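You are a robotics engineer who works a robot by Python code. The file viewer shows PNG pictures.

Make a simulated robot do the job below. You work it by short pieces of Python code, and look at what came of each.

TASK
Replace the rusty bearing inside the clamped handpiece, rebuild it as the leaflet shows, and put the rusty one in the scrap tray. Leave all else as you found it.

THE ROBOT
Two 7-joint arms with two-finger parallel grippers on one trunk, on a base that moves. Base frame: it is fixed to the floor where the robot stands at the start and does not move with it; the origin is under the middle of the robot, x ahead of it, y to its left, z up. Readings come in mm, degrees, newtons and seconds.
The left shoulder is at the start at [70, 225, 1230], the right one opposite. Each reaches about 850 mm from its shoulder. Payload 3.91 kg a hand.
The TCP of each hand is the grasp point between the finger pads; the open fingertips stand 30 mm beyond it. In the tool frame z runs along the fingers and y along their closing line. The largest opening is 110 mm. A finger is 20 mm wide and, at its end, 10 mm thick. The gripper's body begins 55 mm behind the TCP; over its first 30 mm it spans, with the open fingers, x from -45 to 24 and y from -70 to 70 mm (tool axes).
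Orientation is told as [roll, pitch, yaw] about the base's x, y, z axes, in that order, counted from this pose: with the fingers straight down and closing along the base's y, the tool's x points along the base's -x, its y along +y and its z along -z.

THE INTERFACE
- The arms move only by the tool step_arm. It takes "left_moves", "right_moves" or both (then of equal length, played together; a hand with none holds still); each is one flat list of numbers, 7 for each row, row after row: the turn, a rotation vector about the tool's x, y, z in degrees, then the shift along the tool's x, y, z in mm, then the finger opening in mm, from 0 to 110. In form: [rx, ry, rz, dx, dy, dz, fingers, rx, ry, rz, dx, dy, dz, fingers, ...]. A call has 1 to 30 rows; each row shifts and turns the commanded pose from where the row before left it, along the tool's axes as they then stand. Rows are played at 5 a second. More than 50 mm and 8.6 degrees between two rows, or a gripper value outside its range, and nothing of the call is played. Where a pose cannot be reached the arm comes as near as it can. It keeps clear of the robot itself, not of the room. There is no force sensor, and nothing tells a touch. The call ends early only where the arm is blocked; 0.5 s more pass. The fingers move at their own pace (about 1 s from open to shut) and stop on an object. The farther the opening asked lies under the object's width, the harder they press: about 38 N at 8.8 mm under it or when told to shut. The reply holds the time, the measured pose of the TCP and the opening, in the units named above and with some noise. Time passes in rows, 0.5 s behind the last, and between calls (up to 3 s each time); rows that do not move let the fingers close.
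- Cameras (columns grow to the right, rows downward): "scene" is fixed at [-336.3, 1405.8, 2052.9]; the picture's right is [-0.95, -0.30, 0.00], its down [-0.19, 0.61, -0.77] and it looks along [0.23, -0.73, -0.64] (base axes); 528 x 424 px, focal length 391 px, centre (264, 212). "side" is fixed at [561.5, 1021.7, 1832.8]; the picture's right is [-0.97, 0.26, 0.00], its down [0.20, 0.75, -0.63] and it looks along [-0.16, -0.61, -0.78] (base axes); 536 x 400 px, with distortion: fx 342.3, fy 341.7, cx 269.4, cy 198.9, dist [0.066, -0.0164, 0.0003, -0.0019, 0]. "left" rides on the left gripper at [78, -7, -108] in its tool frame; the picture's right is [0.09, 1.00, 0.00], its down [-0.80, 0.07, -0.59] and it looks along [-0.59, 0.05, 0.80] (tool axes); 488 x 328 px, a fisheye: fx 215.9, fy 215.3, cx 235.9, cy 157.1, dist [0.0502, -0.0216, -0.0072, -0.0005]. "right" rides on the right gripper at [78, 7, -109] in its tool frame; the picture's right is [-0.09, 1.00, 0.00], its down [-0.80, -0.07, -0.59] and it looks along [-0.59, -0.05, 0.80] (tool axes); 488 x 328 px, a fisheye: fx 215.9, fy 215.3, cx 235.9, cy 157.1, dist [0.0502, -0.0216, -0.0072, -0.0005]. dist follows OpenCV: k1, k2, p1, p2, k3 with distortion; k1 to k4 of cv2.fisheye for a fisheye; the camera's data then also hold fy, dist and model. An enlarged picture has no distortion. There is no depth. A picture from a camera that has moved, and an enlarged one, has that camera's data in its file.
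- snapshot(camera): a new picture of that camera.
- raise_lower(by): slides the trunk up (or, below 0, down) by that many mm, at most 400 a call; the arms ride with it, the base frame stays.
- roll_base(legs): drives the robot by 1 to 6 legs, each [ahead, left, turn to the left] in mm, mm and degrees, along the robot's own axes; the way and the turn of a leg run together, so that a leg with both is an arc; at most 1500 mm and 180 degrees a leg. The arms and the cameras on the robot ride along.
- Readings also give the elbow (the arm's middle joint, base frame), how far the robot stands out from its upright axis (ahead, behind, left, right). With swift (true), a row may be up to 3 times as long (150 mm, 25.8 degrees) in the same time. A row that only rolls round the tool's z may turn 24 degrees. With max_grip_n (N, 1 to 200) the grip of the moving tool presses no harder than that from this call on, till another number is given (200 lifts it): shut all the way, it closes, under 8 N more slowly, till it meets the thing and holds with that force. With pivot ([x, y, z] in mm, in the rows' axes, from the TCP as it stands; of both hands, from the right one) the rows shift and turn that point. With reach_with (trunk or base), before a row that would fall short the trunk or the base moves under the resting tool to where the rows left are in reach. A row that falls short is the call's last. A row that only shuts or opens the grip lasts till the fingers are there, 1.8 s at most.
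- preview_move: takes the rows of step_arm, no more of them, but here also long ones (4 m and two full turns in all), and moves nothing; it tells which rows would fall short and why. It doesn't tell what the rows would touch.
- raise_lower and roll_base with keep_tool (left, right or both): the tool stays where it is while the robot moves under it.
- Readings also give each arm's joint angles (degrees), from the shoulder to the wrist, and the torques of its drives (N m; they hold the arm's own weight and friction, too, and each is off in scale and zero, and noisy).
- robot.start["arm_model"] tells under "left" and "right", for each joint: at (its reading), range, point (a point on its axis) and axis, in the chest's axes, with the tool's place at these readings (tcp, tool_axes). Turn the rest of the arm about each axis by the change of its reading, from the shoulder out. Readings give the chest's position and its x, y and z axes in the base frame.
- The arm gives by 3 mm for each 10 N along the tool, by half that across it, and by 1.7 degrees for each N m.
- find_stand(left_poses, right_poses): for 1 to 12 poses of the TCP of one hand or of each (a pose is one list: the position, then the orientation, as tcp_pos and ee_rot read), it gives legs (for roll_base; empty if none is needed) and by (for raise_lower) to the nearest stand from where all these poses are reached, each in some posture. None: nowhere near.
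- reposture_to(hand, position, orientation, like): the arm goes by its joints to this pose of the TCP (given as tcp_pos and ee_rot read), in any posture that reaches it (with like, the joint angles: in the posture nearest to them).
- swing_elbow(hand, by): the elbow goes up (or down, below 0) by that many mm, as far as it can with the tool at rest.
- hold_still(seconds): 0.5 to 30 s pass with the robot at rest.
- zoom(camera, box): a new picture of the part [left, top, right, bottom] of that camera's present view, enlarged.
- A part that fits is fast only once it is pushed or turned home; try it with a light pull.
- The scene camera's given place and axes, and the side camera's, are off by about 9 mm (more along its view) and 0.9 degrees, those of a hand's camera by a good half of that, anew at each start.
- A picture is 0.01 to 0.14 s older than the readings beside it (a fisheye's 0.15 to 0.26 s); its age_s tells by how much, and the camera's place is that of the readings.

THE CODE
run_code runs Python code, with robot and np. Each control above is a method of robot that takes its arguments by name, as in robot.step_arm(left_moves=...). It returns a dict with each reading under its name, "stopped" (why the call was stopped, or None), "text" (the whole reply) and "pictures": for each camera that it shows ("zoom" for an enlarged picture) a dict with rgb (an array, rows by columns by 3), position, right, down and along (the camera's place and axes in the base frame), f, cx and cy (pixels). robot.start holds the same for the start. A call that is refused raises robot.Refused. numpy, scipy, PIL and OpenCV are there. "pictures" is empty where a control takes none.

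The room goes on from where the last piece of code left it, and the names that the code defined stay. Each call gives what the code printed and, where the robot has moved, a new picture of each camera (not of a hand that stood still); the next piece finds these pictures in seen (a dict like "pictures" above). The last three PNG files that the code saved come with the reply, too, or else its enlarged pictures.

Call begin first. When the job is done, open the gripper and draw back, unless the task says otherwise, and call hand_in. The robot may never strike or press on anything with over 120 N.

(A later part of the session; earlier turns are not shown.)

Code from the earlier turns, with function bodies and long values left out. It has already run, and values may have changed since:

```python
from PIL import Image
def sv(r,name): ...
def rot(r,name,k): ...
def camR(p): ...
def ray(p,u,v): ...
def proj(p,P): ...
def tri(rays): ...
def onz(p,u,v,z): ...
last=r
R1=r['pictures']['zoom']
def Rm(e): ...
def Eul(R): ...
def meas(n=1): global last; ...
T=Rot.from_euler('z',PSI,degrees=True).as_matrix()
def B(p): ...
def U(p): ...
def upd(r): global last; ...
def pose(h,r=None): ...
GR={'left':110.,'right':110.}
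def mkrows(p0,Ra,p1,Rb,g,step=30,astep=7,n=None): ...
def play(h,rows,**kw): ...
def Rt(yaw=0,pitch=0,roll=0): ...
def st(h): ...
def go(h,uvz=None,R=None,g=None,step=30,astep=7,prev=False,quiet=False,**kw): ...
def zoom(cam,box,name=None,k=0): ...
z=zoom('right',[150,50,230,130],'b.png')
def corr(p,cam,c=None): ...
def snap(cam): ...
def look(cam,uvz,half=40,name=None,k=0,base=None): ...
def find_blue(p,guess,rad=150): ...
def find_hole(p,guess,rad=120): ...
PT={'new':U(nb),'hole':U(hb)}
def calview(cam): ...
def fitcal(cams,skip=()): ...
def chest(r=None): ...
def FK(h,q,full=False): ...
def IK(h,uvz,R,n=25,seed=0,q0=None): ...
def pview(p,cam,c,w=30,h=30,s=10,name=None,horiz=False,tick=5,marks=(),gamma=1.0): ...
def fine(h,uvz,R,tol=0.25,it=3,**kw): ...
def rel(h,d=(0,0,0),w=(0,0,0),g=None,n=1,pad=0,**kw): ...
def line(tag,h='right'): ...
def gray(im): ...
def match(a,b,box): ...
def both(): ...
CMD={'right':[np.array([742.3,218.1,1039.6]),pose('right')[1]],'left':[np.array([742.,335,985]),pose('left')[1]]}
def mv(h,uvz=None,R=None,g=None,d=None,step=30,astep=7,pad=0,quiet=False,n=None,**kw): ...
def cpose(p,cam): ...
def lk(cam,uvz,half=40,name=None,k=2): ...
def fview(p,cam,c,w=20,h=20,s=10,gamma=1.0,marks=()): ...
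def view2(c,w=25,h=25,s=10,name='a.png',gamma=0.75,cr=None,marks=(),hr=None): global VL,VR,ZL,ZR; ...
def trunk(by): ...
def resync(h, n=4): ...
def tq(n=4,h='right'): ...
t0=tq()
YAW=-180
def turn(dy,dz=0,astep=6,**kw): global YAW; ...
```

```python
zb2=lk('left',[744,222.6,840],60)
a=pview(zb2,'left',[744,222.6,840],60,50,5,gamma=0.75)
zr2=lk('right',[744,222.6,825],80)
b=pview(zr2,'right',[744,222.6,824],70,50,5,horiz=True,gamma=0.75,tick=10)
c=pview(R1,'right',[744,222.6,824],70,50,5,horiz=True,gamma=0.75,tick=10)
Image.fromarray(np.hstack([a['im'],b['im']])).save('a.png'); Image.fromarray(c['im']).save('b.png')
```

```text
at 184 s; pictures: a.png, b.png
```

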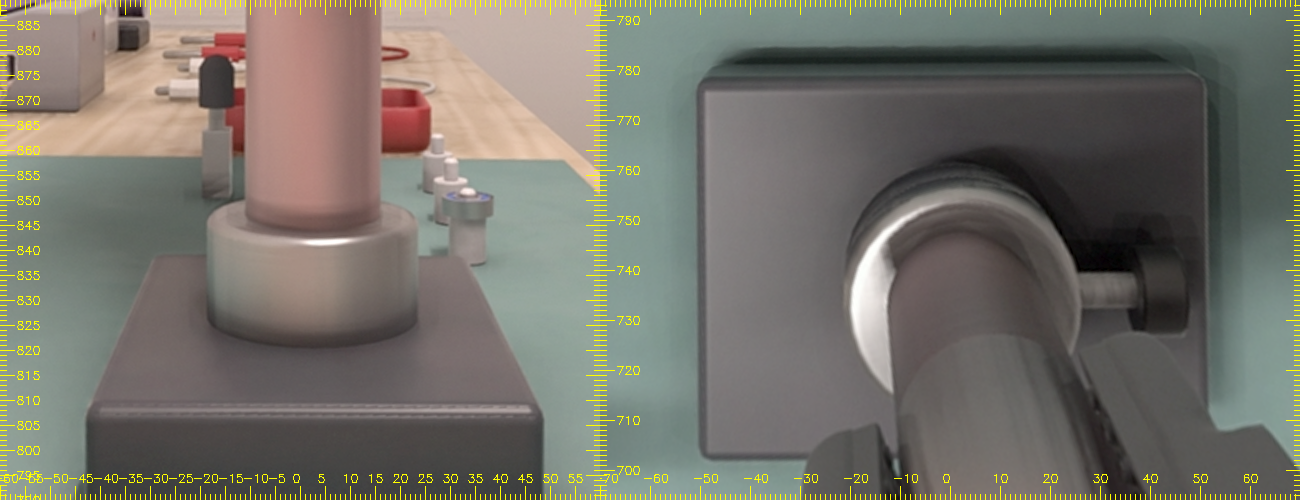

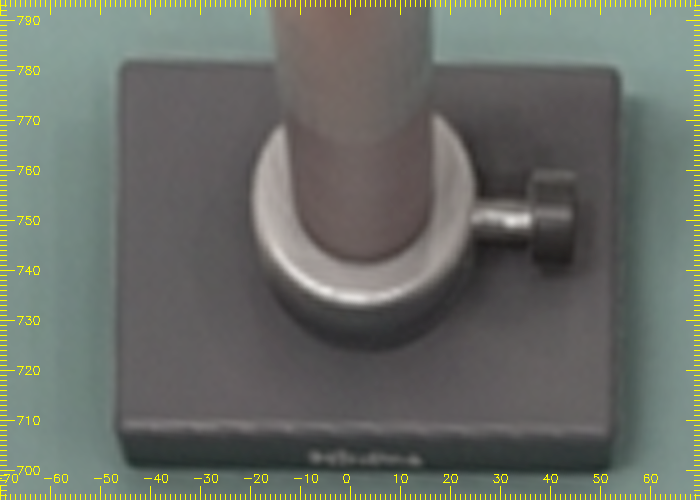

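```python
zr3=cpose(zoom('right',[150,20,390,200]),'right')
b=pview(zr3,'right',[735,150,826],170,90,3.5,horiz=True,gamma=0.75,tick=20,marks=[PT['new'],PT['hole']])
c=pview(z,'right',[735,150,826],170,90,3.5,horiz=True,gamma=0.75,tick=20) if False else pview(R1,'right',[735,150,826],170,90,3.5,horiz=True,gamma=0.75,tick=20,marks=[PT['new'],PT['hole']])
Image.fromarray(b['im']).save('a.png'); Image.fromarray(c['im']).save('b.png')
print(last['text'])
```

```text
time_s: 183.8
left_tcp_pos: [633.2, 527.6, 914.7]
left_ee_rot: [0.2, -58.0, -75.4]
left_grip_width: 109.8
left_joint angles: [59.8, 58.4, -85.5, 84.0, -41.4, 39.9, 28.9]
left_joint torques: [13.01, 4.1, 8.21, 2.1, 0.8, 0.83, 0.03]
left_elbow: [300.9, 740.1, 1198.2]
right_tcp_pos: [662.4, 404.1, 929.7]
right_ee_rot: [0.1, 0.4, -145.3]
right_grip_width: 25.6
right_joint angles: [99.7, -4.9, -122.3, 75.8, -59.5, 16.5, -27.3]
right_joint torques: [12.79, 2.03, 5.77, -0.8, -1.15, 0.35, -0.18]
right_elbow: [603.2, 141.3, 1324.5]
trunk travel left (down, up): [-780.0, 160.0]
robot x, y, heading: [204.1, 226.9, 14.7]
stands out: [587.0, 265.0, 539.0, 283.0]
chest position: [210.5, 232.5, 1285.5]
chest axes: [[0.9674, 0.2532, -0.005], [-0.2532, 0.9674, -0.0025], [0.0042, 0.0037, 1.0]]
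at 184 s; pictures: a.png, b.png
```

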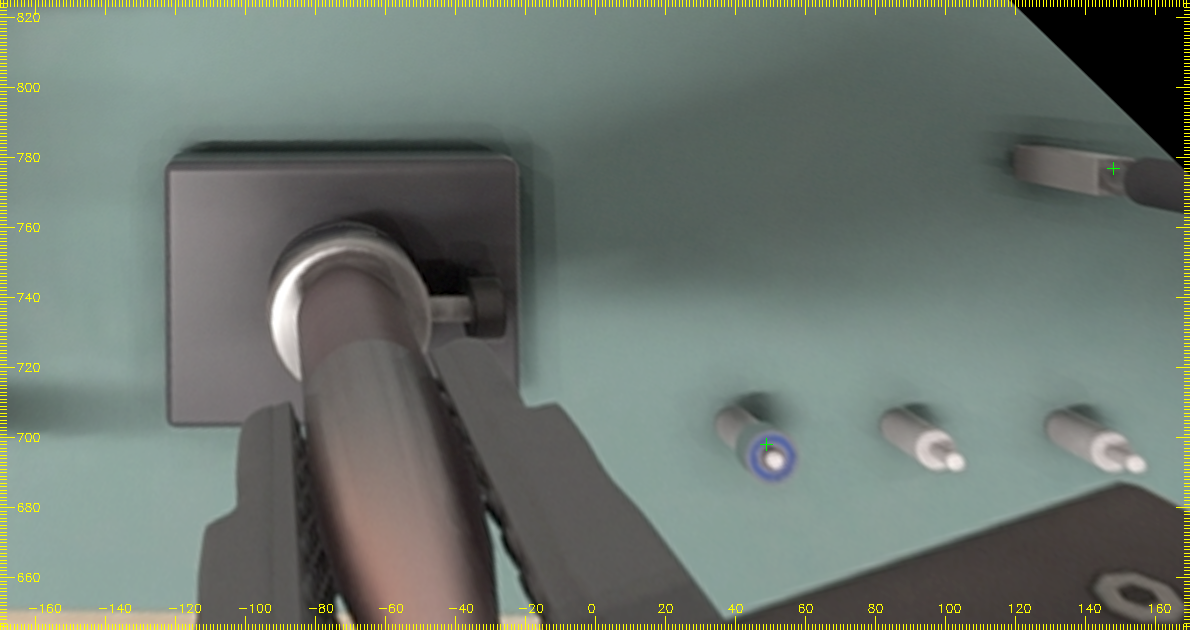

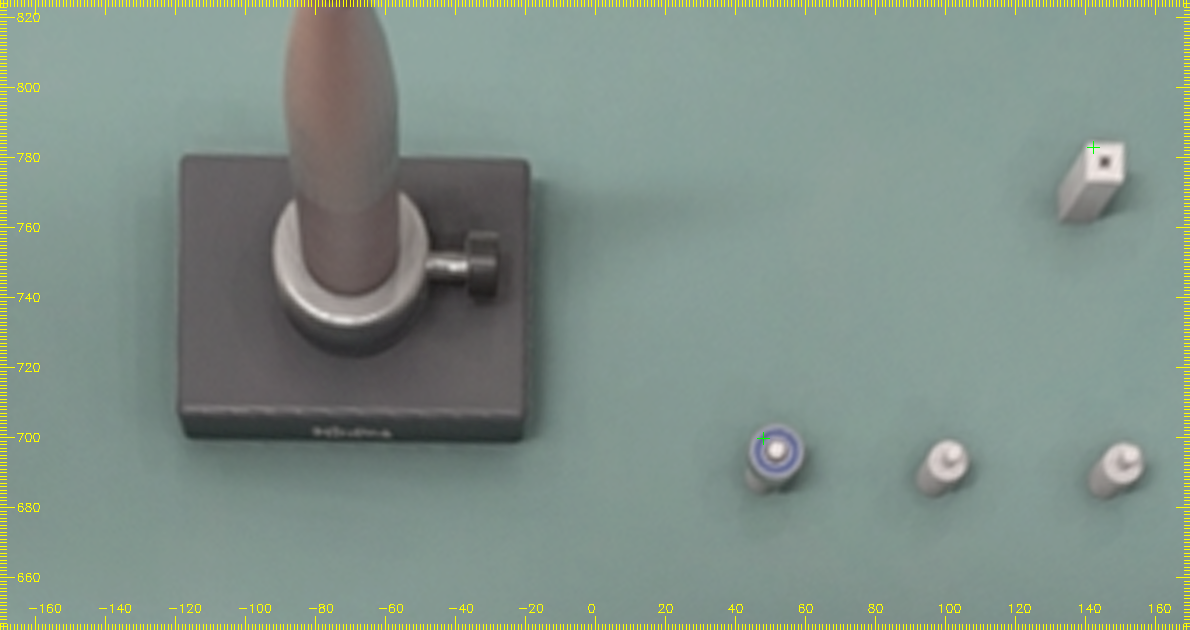

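```python
mv('right',g=36); meas(2); print(tq(3))
view2([744,222.6,895],w=25,h=20,s=10,name='a.png')
zb2=lk('left',[744,222.6,840],60)
a=pview(zb2,'left',[744,222.6,840],60,50,5,gamma=0.75)
zr2=lk('right',[744,222.6,825],80)
b=pview(zr2,'right',[744,222.6,824],70,50,5,horiz=True,gamma=0.75,tick=10)
Image.fromarray(np.hstack([a['im'],b['im']])).save('b.png')
```

```text
right cmd [743.4 222.3 930. ] [   0.    0. -160.] read-cmd [-0.13 -0.66  1.2 ] [-0.07  0.19 -0.1 ] grip 35.8 chest z 1285.6
[13.    1.92  6.56 -1.58 -0.09  0.01  0.06]
eL [-1.   -0.01  0.  ] eR [-0.26  0.97  0.  ]
at 188 s; pictures: scene, right, side, a.png, b.png
```

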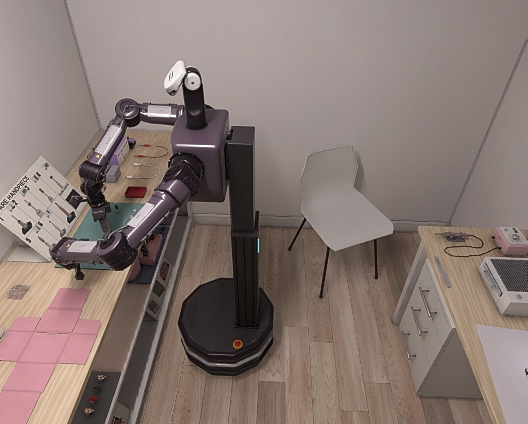

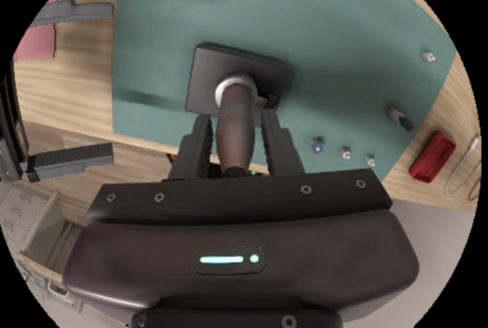

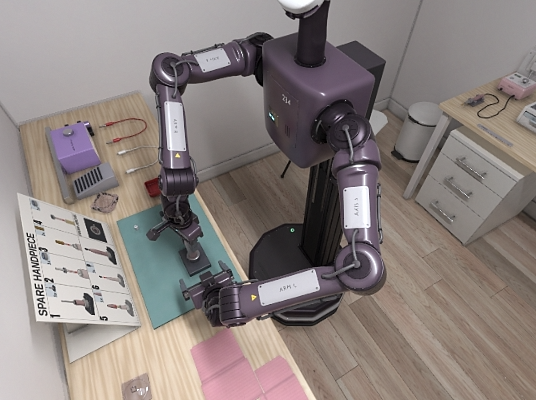

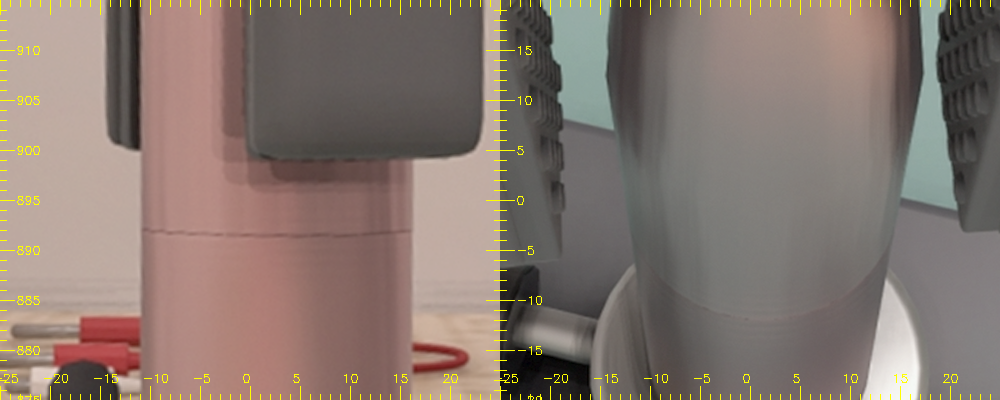

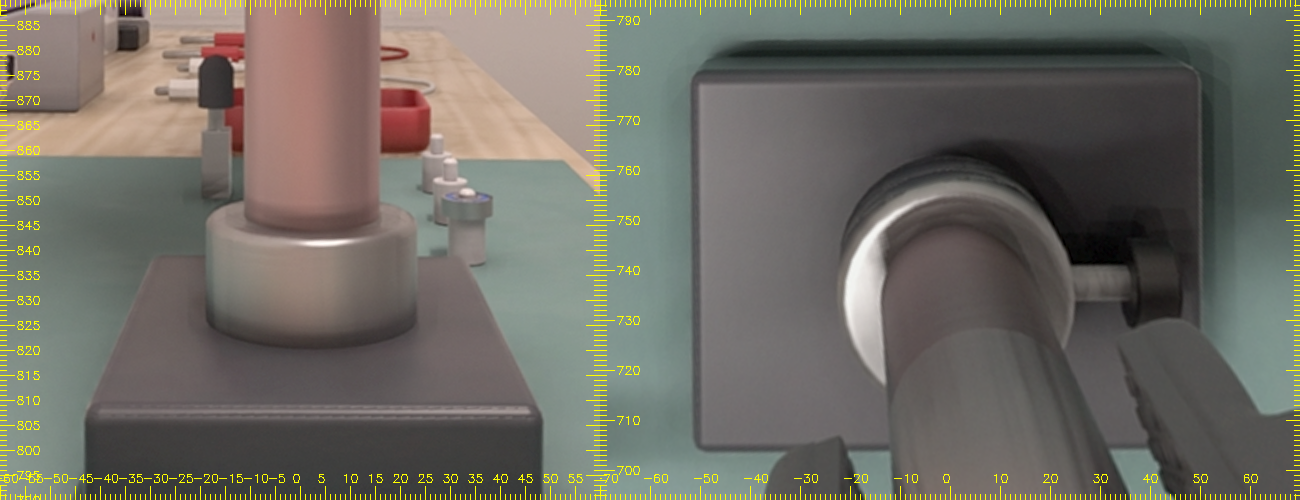

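```python
YAW=-180
mv('right',[741.9,223.2,930],Rt(YAW))
view2([742,223.2,905],w=25,h=25,s=10,name='a.png')
```

```text
right cmd [741.9 223.2 930. ] [   0.    0. -180.] read-cmd [ 1.09 -3.03 -1.6 ] [ 0.1 -0.1  0. ] grip 35.8 chest z 1285.6
eL [-1.  0.  0.] eR [0.08 1.   0.  ]
at 190 s; pictures: scene, right, side, a.png
```

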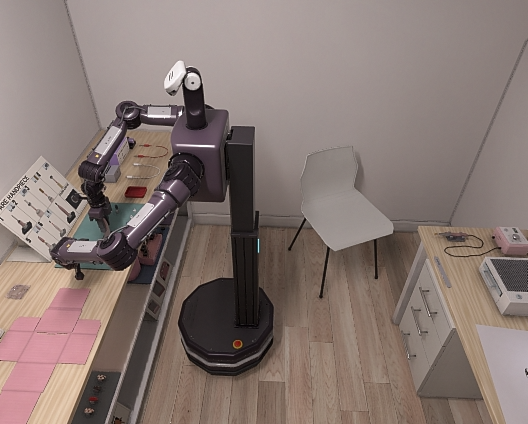

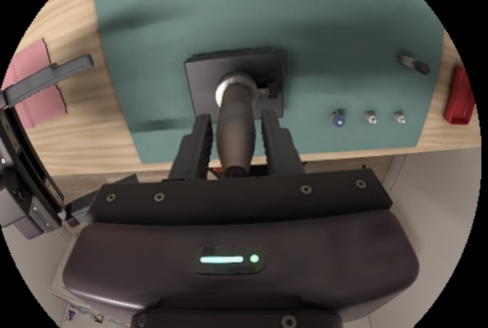

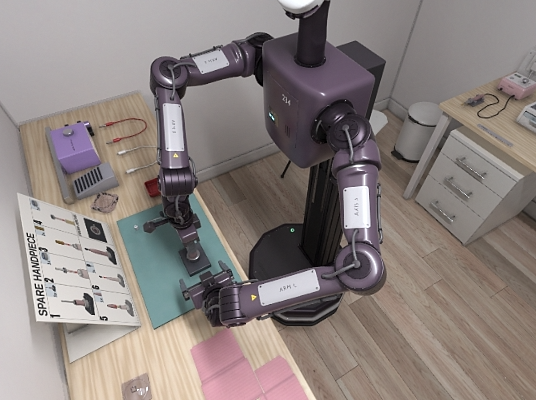

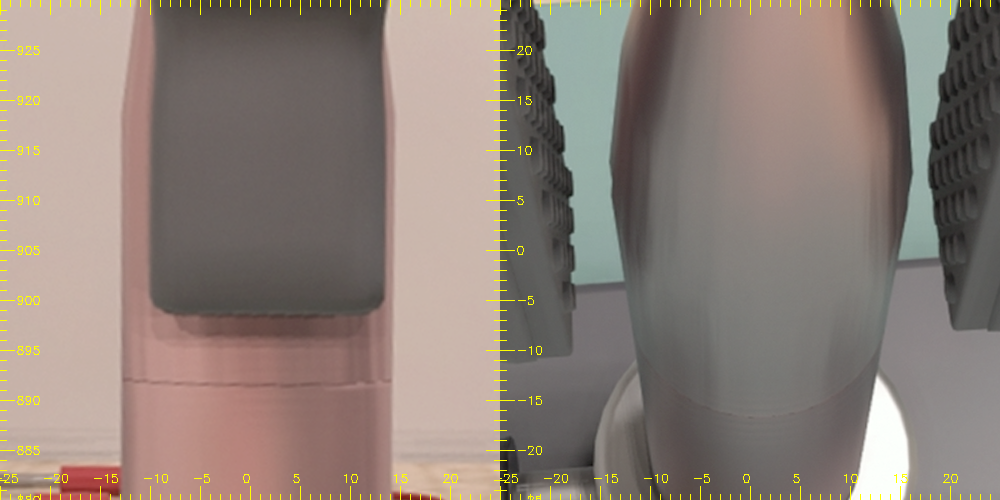

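```python
mv('right',d=[0.8,0.5,0])
view2([742,223.2,905],w=25,h=25,s=10,name='b.png')
tfree=tq(4)
mv('right',g=0,max_grip_n=35); print(tq(3)-tfree)
for i in range(4):
    turn(12,0.03,astep=4,quiet=True); print(YAW,tq(2)-tfree,last['right_grip_width'])
view2([742,223.2,890],w=25,h=20,s=10,name='a.png')
```

```text
right cmd [742.7 223.7 930. ] [   0.    0. -180.] read-cmd [ 0.37 -0.45  0.5 ] [ 0.1 -0.2  0. ] grip 35.8 chest z 1285.6
eL [-1.  0.  0.] eR [0.08 1.   0.  ]
right cmd [742.7 223.7 930. ] [   0.    0. -180.] read-cmd [ 0.48 -1.62  0.5 ] [-0.  -0.1 -0. ] grip 26.0 chest z 1285.6
[ 0.11 -1.88  1.2   0.    0.95  0.04  0.01]
-168 [-0.52 -1.93  0.83  0.13  1.11  0.18 -0.11] 26.0
-156 [-0.07 -1.12  1.13 -0.16  0.91  0.2  -0.04] 26.0
-144 [-0.64  0.32  0.   -0.04  0.16  0.32  0.01] 26.0
-132 [ 0.48  0.88 -0.77 -1.32  0.32 -0.06  0.02] 26.0
eL [-1.  0.  0.] eR [-0.68  0.73  0.  ]
at 204 s; pictures: scene, right, side, b.png, a.png
```

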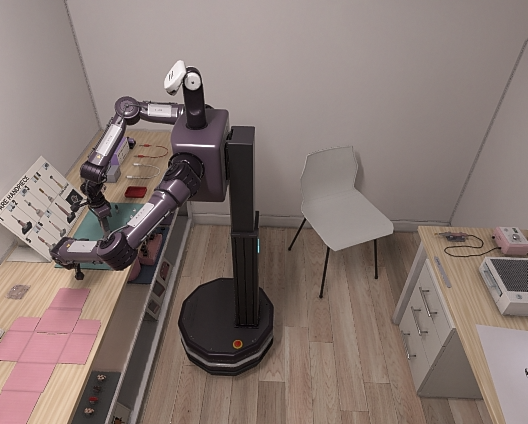

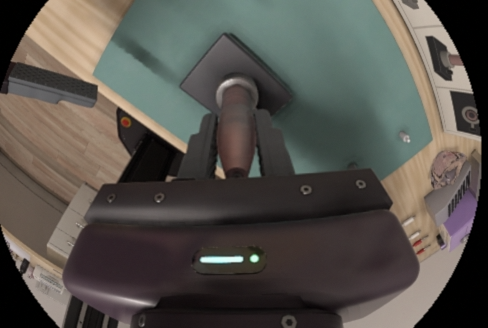

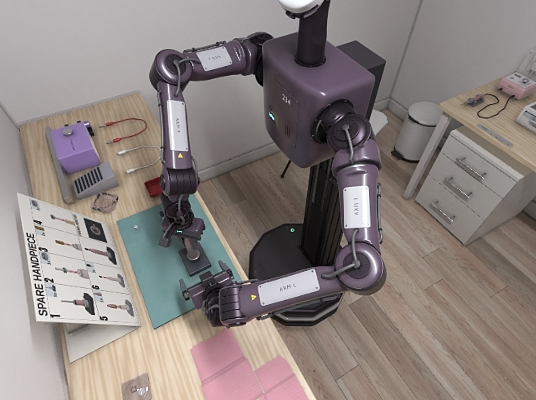

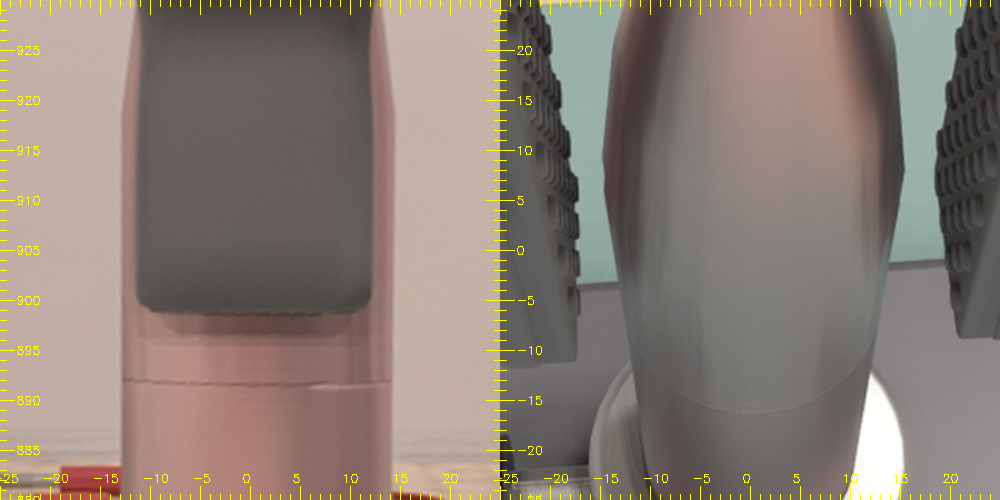

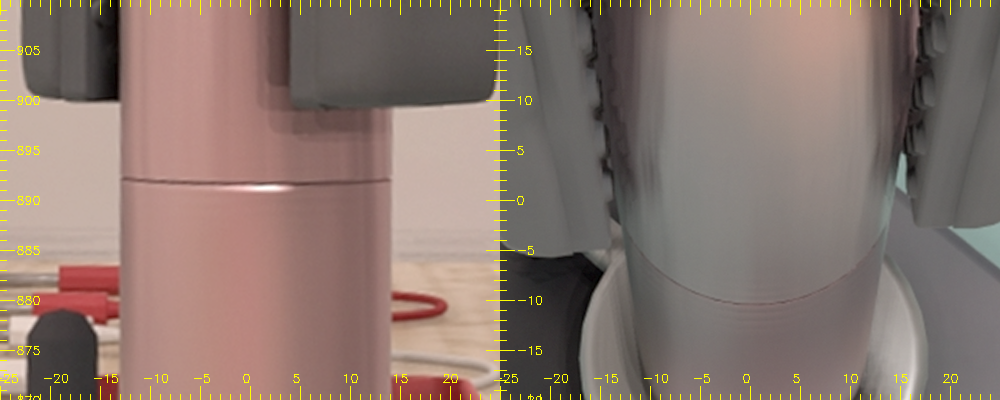

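```python
for i in range(4):
    turn(24,0.1,astep=6,quiet=True); print(YAW,tq(2)-tfree,last['right_grip_width'],last['right_joint angles'])
view2([742,223.2,890],w=25,h=20,s=10,name='a.png')
a=pview(ZL,'left',[742,223.2,892],16,6,30,'b.png',gamma=0.75)
```

```text
-108 [ 0.39  1.78 -1.05 -1.76  0.12 -0.12  0.02] 26.0 [103.6, -7.4, -127.8, 76.7, -53.6, 21.4, -75.3]
-84 [ 0.85  1.51 -0.67 -1.92  0.19 -0.14  0.04] 26.0 [103.2, -7.0, -126.9, 76.6, -54.6, 20.9, -100.1]
-60 [-0.33  2.57 -2.46 -0.99 -0.7  -0.16  0.04] 26.0 [101.9, -6.6, -126.1, 76.1, -55.5, 19.9, -125.0]
-36 [ 0.33  1.85 -1.47 -1.99 -0.16 -0.14  0.01] 26.0 [105.1, -8.7, -130.8, 77.4, -50.0, 23.2, -145.1]
eL [-1.  0.  0.] eR [-0.66 -0.75  0.  ]
at 213 s; pictures: scene, right, side, a.png, b.png
```

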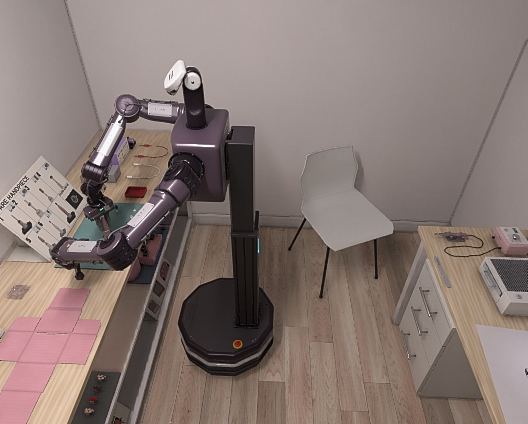

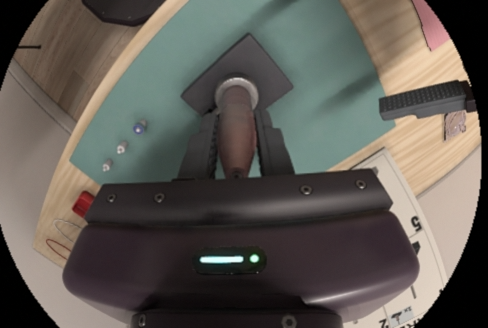

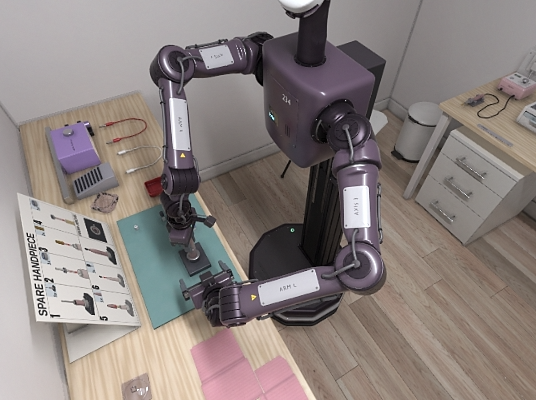

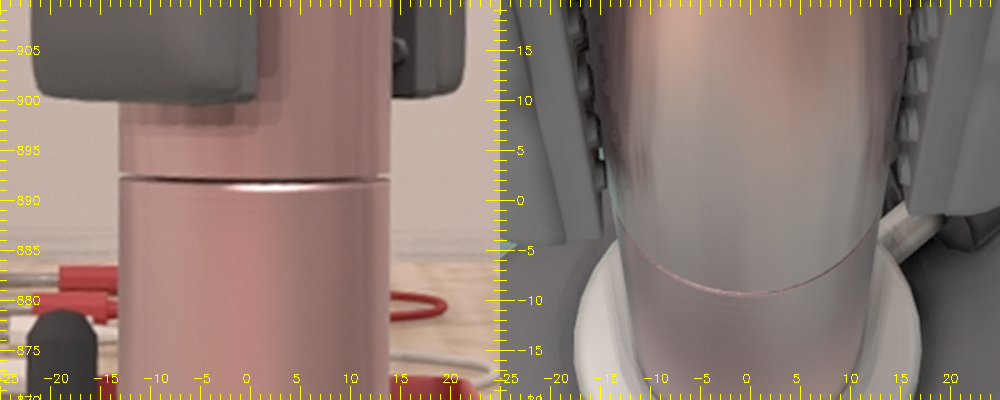

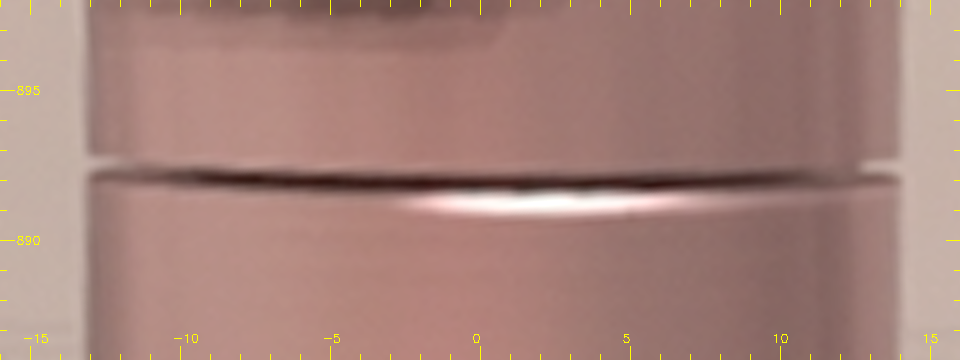

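```python
TOT=164
mv('right',g=38); meas()
turn(-300,0,astep=15,quiet=True); turn(6,quiet=True); print(YAW,last['right_joint angles'])
tfree=tq(3)
view2([742,223.2,900],w=25,h=20,s=10,name='b.png')
```

```text
right cmd [742.7  223.7  930.52] [  0.   0. -36.] read-cmd [-0.41 -0.66  0.18] [0.04 0.22 0.1 ] grip 37.8 chest z 1286.1
time_s: 215.4
left_tcp_pos: [633.9, 527.3, 915.1]
left_ee_rot: [0.2, -58.0, -75.5]
left_grip_width: 109.8
left_joint angles: [59.8, 58.3, -85.6, 83.8, -41.4, 40.0, 28.9]
left_joint torques: [12.95, 3.67, 8.09, 1.84, 0.81, 0.74, 0.06]
left_elbow: [299.1, 738.5, 1200.2]
right_tcp_pos: [659.8, 403.9, 931.1]
right_ee_rot: [-0.1, -0.4, 22.5]
right_grip_width: 37.8
right_joint angles: [115.6, -17.7, -146.2, 82.0, -27.5, 30.7, -172.4]
right_joint torques: [12.11, 6.38, 3.27, -3.09, -0.23, -0.05, 0.12]
right_elbow: [557.5, 193.2, 1390.9]
right hand out of reach, approached as far as the arm can: row 4 (row 4: joint 3, 7 at its end (1 is at the shoulder); short by 2.0 mm and 4.0 degrees)
right joints allow a turn about the tool's z of: [360.0, 0.0]
trunk travel left (down, up): [-780.0, 160.0]
robot x, y, heading: [204.0, 226.9, 14.7]
stands out: [560.0, 265.0, 538.0, 291.0]
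chest position: [208.5, 232.9, 1285.8]
chest axes: [[0.9674, 0.2533, -0.0039], [-0.2533, 0.9674, -0.0023], [0.0032, 0.0033, 1.0]]
-330 [115.7, -17.8, -146.1, 82.3, -27.5, 30.7, -172.5]
eL [-1.  0.  0.] eR [ 0.42 -0.91  0.  ]
at 218 s; pictures: scene, right, side, b.png
```

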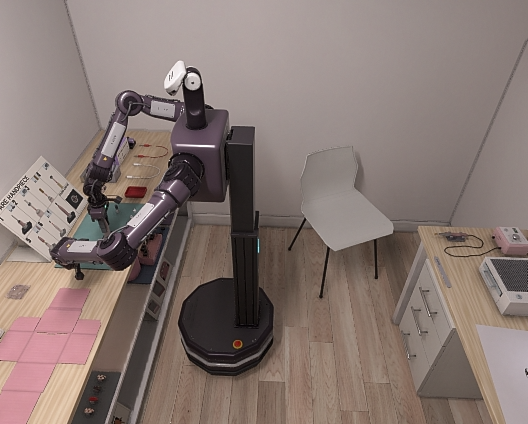

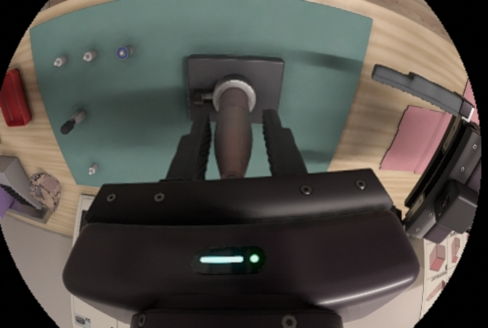

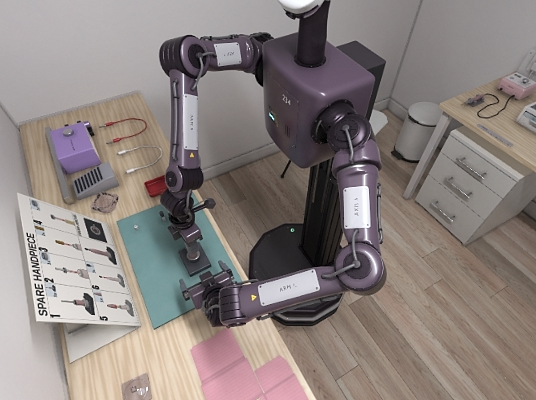

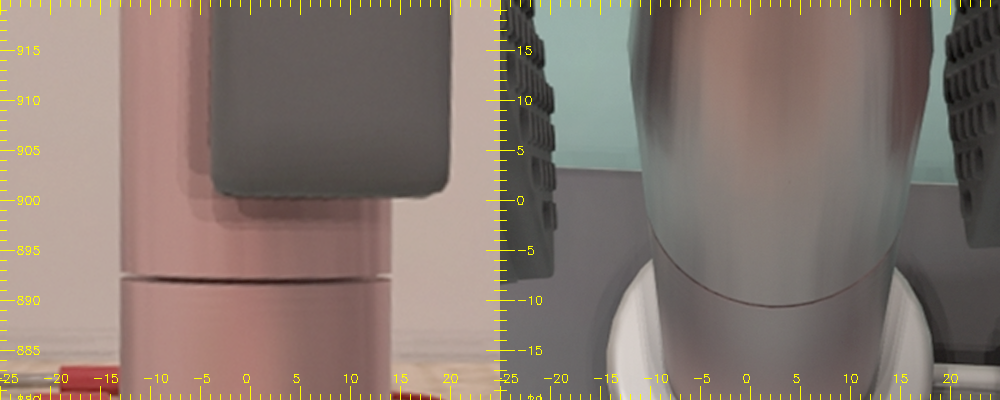

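```python
def turn(dy,dz=0,astep=6,quiet=True,**kw):
    global YAW
    n=max(1,int(np.ceil(abs(dy)/astep))); g=GR['right']
    r=play('right',[[0,0,-dy/n,0,0,-dz/n,g]]*n,**kw)
    YAW+=dy; CMD['right']=[CMD['right'][0]+[0,0,dz],Rt(YAW)]
    if r['stopped'] or 'short' in r['text']: print(r['text'])
    return r
GR['right']=46; play('right',[[0,0,0,0,0,0,46]])
YAW=Eul(T.T@pose('right')[1])[2]; print(YAW)
turn(-180-YAW,astep=12); st('right')
resync('right',4)
```

```text
8.100000000000003
right uvz [738.9  225.48 931.8 ] rpy [ -0.1   0.3 179.7] grip 46.0 j [92.3, -1.9, -111.0, 73.1, -70.1, 7.7, -13.7] elb [ 625.72  -28.62 1292.1 ]
resync right [739.67 224.81 931.51] [0.89 0.74 0.67] [ -0.09   0.2  179.8 ]
at 227 s; pictures: scene, right, side
```

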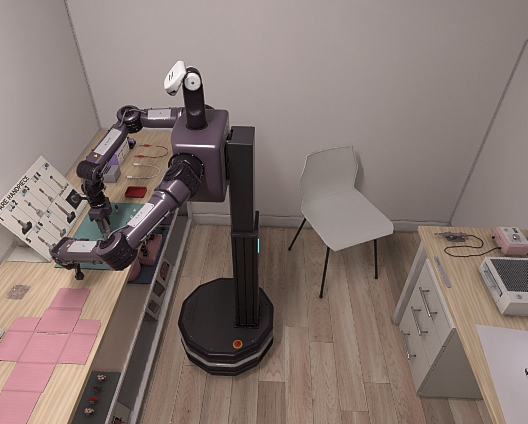

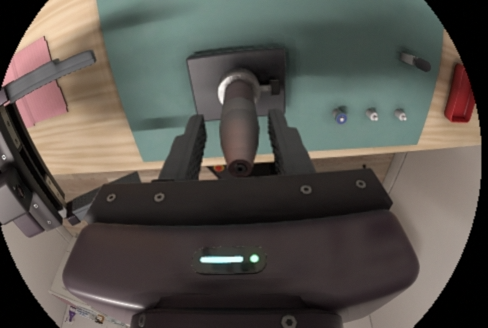

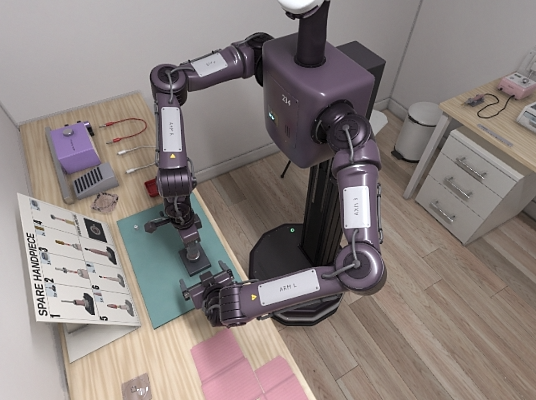

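```python
YAW=-180
mv('right',[742.7,223.5,930.5],Rt(-180),g=38)
view2([742,223.2,905],w=25,h=25,s=10,name='b.png')
turn(-90,astep=12)
view2([742,223.2,905],w=25,h=25,s=10,name='a.png')
```

```text
right cmd [742.7 223.5 930.5] [   0.    0. -180.] read-cmd [-0.1   1.11 -1.  ] [-0.  -0.1 -0.2] grip 38.0 chest z 1285.4
eL [-1.  0.  0.] eR [0.08 1.   0.  ]
eL [-1.  0.  0.] eR [ 1.   -0.07  0.  ]
at 231 s; pictures: scene, right, side, b.png, a.png
```

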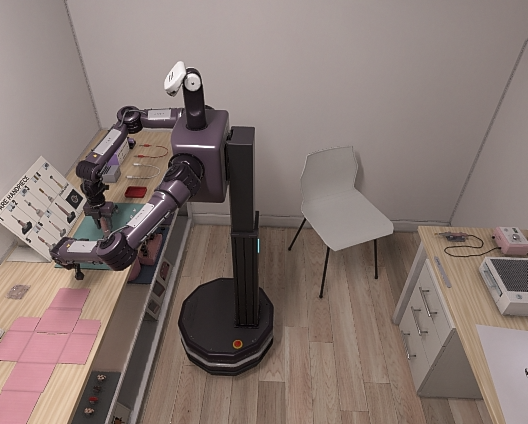

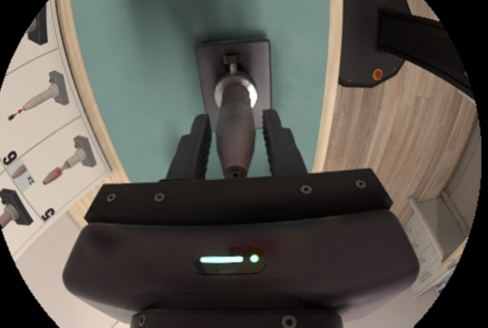

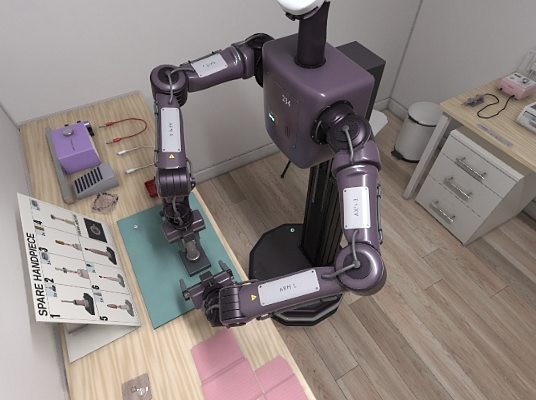

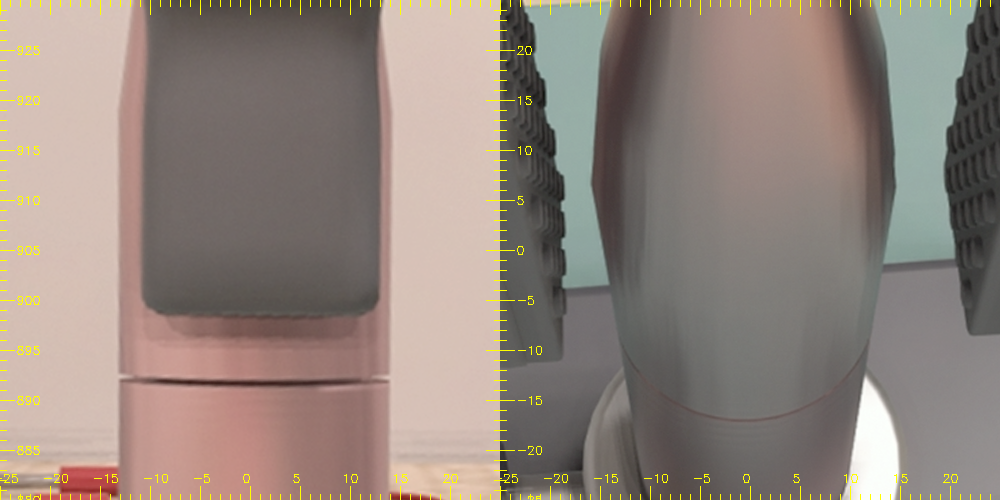

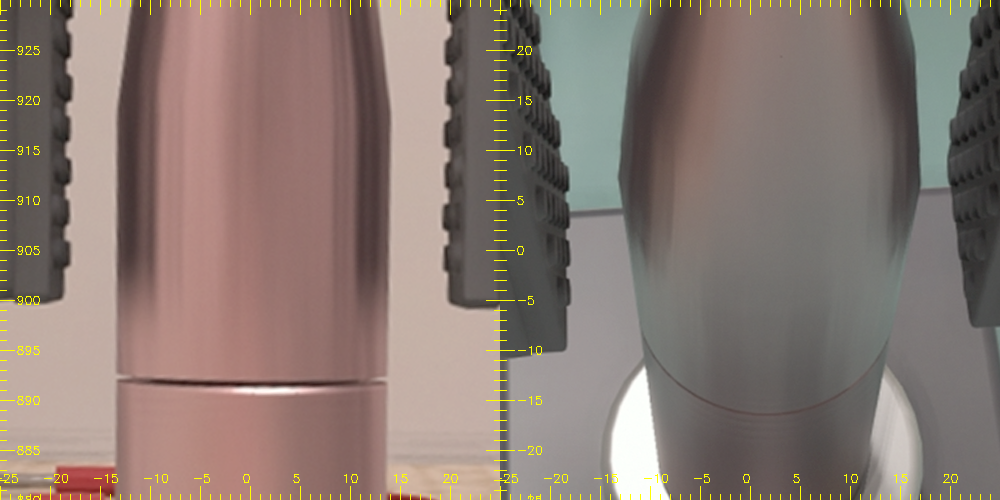

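```python
mv('right',d=[0.55,-1.2,0])
turn(-64,astep=12); turn(4); print(YAW,last['right_joint angles'])
tfree=tq(3)
mv('right',g=0,max_grip_n=35); print(tq(2)-tfree)
for i in range(6):
    turn(48,0.3,astep=8); TOT+=48; print(YAW,tq(2)-tfree,last['right_grip_width'],last['right_joint angles'])
view2([742,223.2,890],w=25,h=20,s=10,name='a.png')
a=pview(ZL,'left',[742,223.2,892],16,6,30,'b.png',gamma=0.75)
```

```text
right cmd [743.25 222.3  930.5 ] [ 0.  0. 90.] read-cmd [-1.42  0.14  0.1 ] [ 0.  -0.1  0.5] grip 38.0 chest z 1283.3
-330 [90.7, -1.7, -109.1, 71.3, -71.9, 6.3, 133.9]
right cmd [743.25 222.3  930.5 ] [ 0.  0. 30.] read-cmd [-0.29 -0.68  0.1 ] [ 0.45  0.03 -0.1 ] grip 26.3 chest z 1285.3
[ 0.35  0.93 -0.17 -0.23 -0.23 -0.14 -0.05]
-282 [ 0.1   2.84 -1.22 -1.22 -0.86 -0.22 -0.05] 26.3 [97.1, -3.3, -118.1, 74.7, -63.5, 13.9, 91.6]
-234 [-0.68  1.79 -0.86 -0.93 -0.12  0.18 -0.05] 26.3 [102.4, -6.7, -126.9, 76.7, -54.5, 20.0, 49.7]
-186 [ 0.18  2.42 -0.94 -2.12  0.07 -0.15  0.03] 26.3 [102.5, -7.0, -127.0, 76.3, -54.6, 20.3, 1.5]
-138 [-0.68  3.75 -2.94 -1.75 -0.73 -0.15 -0.02] 26.3 [102.3, -6.6, -126.5, 76.4, -55.0, 20.0, -46.7]
-90 [-1.12  3.25 -3.28 -1.74 -0.88 -0.13 -0.08] 26.3 [103.8, -7.0, -127.9, 77.3, -53.1, 21.2, -93.4]
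-42 [-0.92  2.22 -1.91 -1.91  0.01 -0.12 -0.01] 26.3 [104.3, -7.4, -128.6, 77.4, -52.4, 21.8, -140.5]
eL [-1.  0.  0.] eR [-0.73 -0.68  0.  ]
at 253 s; pictures: scene, right, side, a.png, b.png
```

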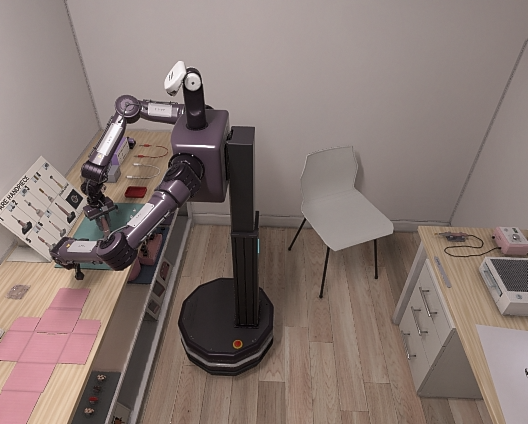

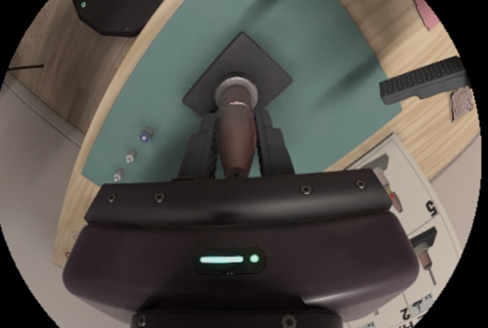

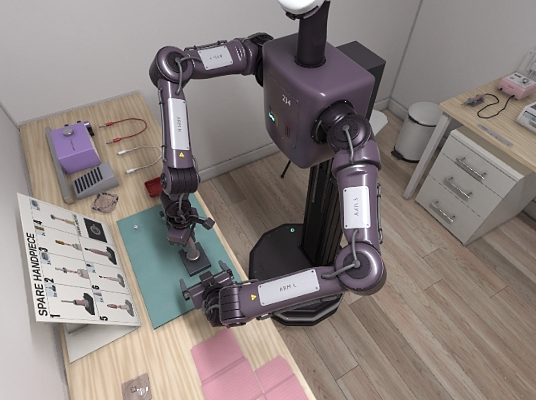

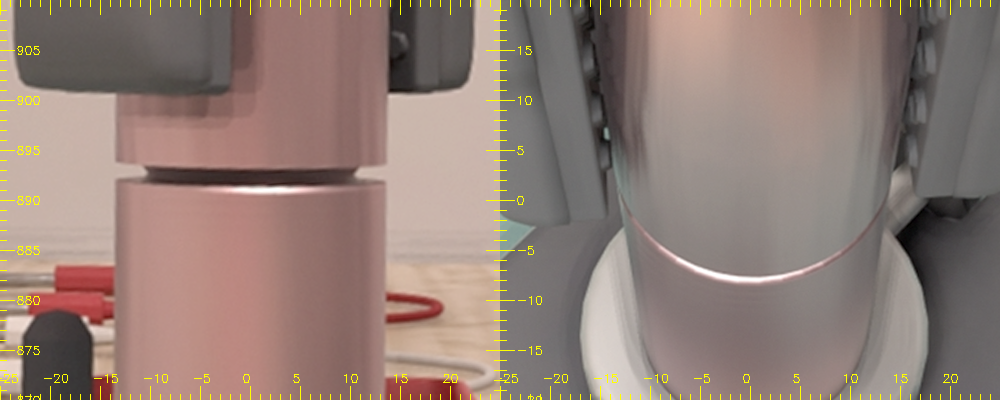

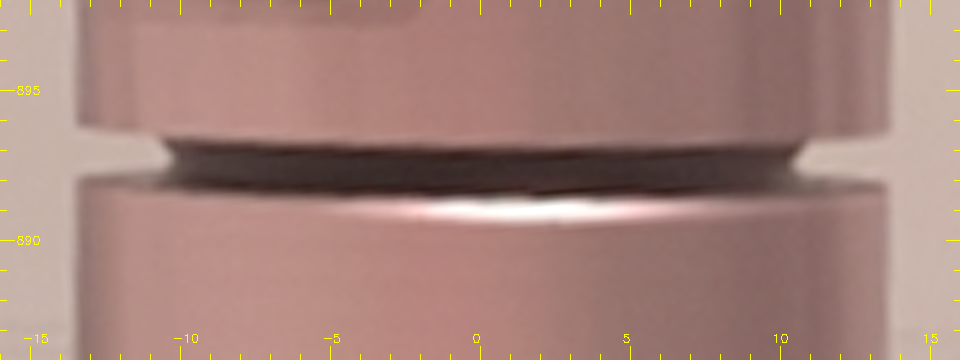

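```python
t1=tq(3)
trunk(1.5); print(tq(3)-t1)
view2([742,223.2,890],w=25,h=20,s=10,name='a.png')
```

```text
trunk 1.5 chest moved [ 2.35 -0.1   0.5 ] travel 2.0 R read-cmd [-0.85 -0.43 -1.7 ] cmd [743.25 222.3  933.8 ] grip 26.3
[ 2.3   0.36  0.94 -0.69 -0.1  -0.09 -0.02]
eL [-1.  0.  0.] eR [-0.73 -0.68  0.  ]
at 258 s; pictures: scene, side, a.png
```

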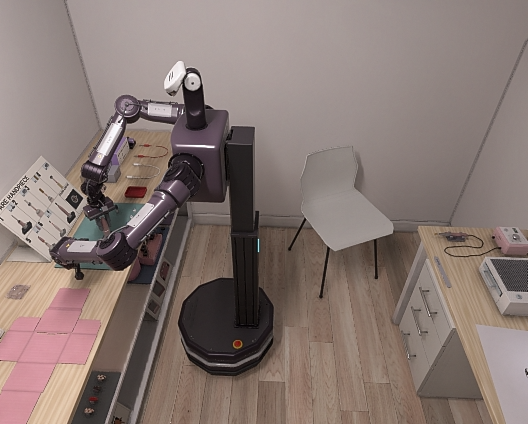

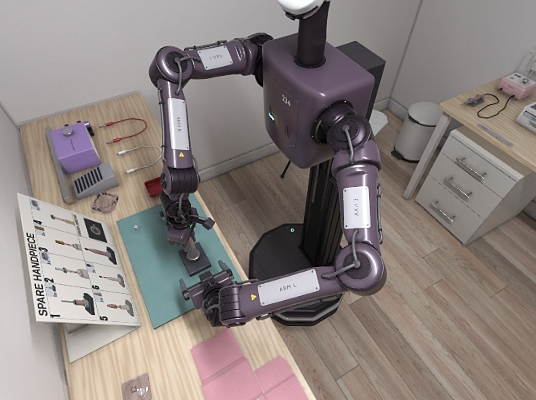

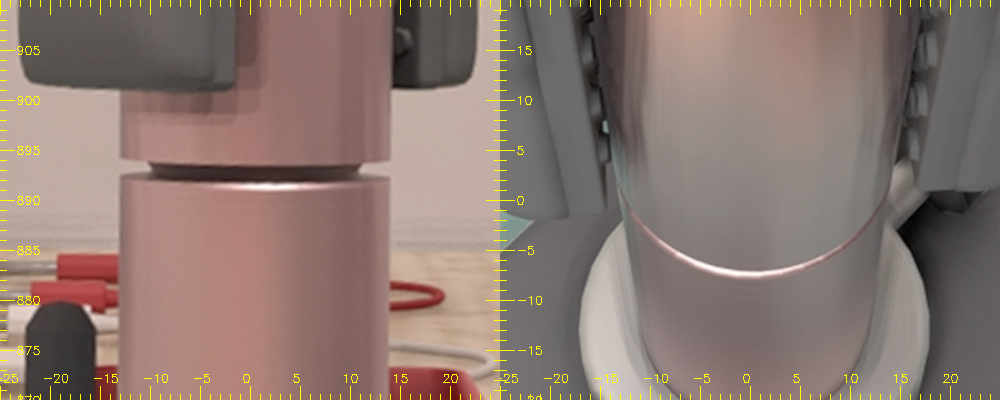

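```python
trunk(-1.5)
def seam(zc=893,h=6,s=14):
    z=lk('left',[742,223.2,zc]); return pview(z,'left',[742,223.2,zc],18,h,s,gamma=0.75)['im']
def stroke_off(n=6):
    global TOT
    mv('right',g=38); meas()
    turn(-334-YAW,astep=16); turn(4); tfree=tq(2)
    mv('right',g=0,max_grip_n=35); print(tq(2)-tfree); ims=[]
    for i in range(n):
        turn(48,0.2+(0.6 if i==0 else 0),astep=8); TOT+=48; print(TOT,YAW,tq(2)-tfree,last['right_grip_width']); ims.append(seam())
    Image.fromarray(np.vstack([np.hstack(ims[i:i+2]) for i in range(0,n,2)])).save('a.png')
stroke_off()
```

```text
trunk -1.5 chest moved [-2.08  0.75  0.9 ] travel -2.0 R read-cmd [-0.85 -0.43 -0.3 ] cmd [743.25 222.3  932.3 ] grip 26.3
right cmd [743.25 222.3  932.3 ] [  0.   0. -42.] read-cmd [-0.82  0.08 -1.2 ] [ 0.07 -0.07 -0.1 ] grip 38.1 chest z 1285.1
right cmd [743.25 222.3  932.3 ] [ 0.  0. 30.] read-cmd [-0.08  0.92 -1.3 ] [0.17 0.1  0.1 ] grip 25.3 chest z 1285.5
[-0.16  0.2   0.05  0.29  0.12  0.02 -0.03]
500 -282 [-1.03  3.13 -2.33 -0.81 -0.77 -0.2   0.02] 25.3
548 -234 [-0.65  4.05 -3.87 -1.8  -0.73 -0.4   0.01] 25.3
596 -186 [-0.43  3.28 -3.31 -2.5  -0.23 -0.52  0.02] 25.3
644 -138 [-0.81  2.25 -2.32 -1.78  0.14 -0.17  0.05] 25.3
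692 -90 [-1.15  1.67 -1.06 -1.94  0.97 -0.14 -0.03] 25.3
740 -42 [-1.44  1.57 -1.42 -1.83  0.88 -0.11  0.  ] 25.3
at 283 s; pictures: scene, side, a.png
```

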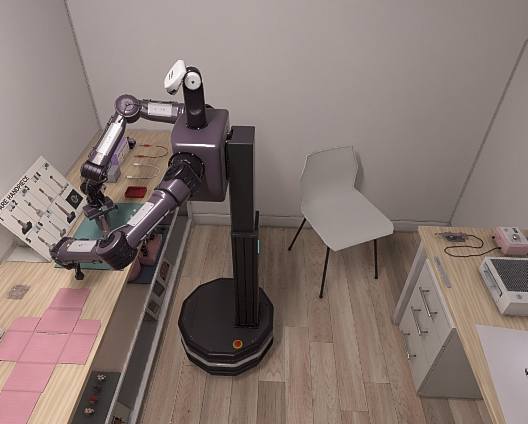

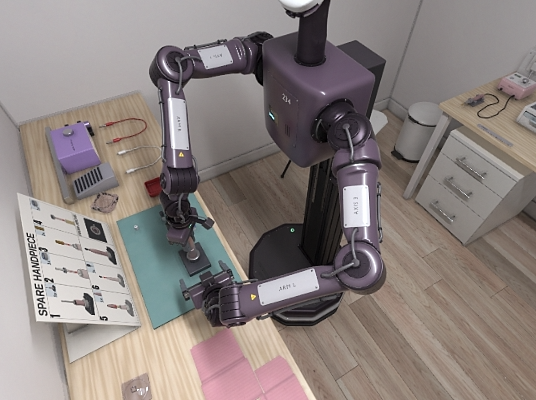

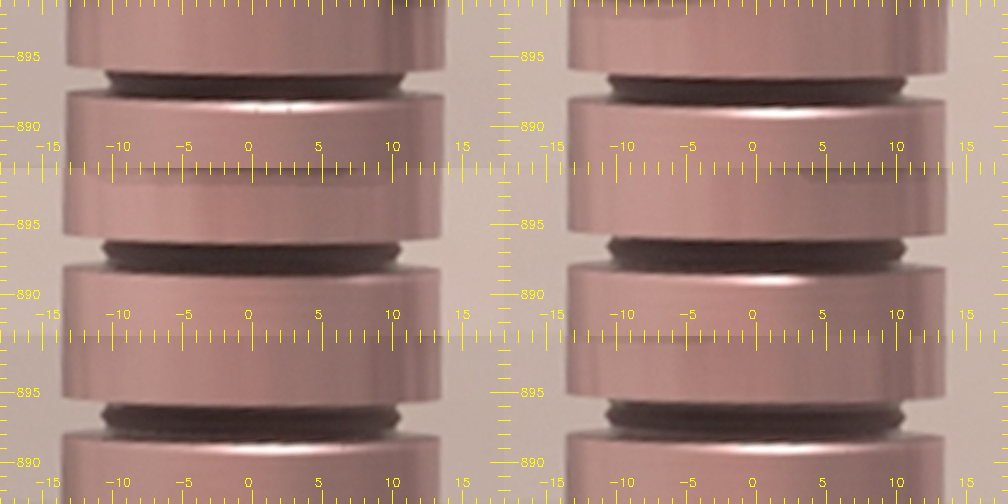

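```python
t1=tq(3); i0=seam(s=25)
trunk(2); print(tq(3)-t1)
Image.fromarray(np.vstack([i0,seam(s=25)])).save('a.png')
```

```text
trunk 2 chest moved [ 2.8   1.23 -0.1 ] travel 2.0 R read-cmd [-0.18  0.53 -3.  ] cmd [743.25 222.3  936.1 ] grip 25.3
[ 2.42  1.72  0.32 -0.91 -0.63 -0.09  0.08]
at 287 s; pictures: scene, side, a.png
```

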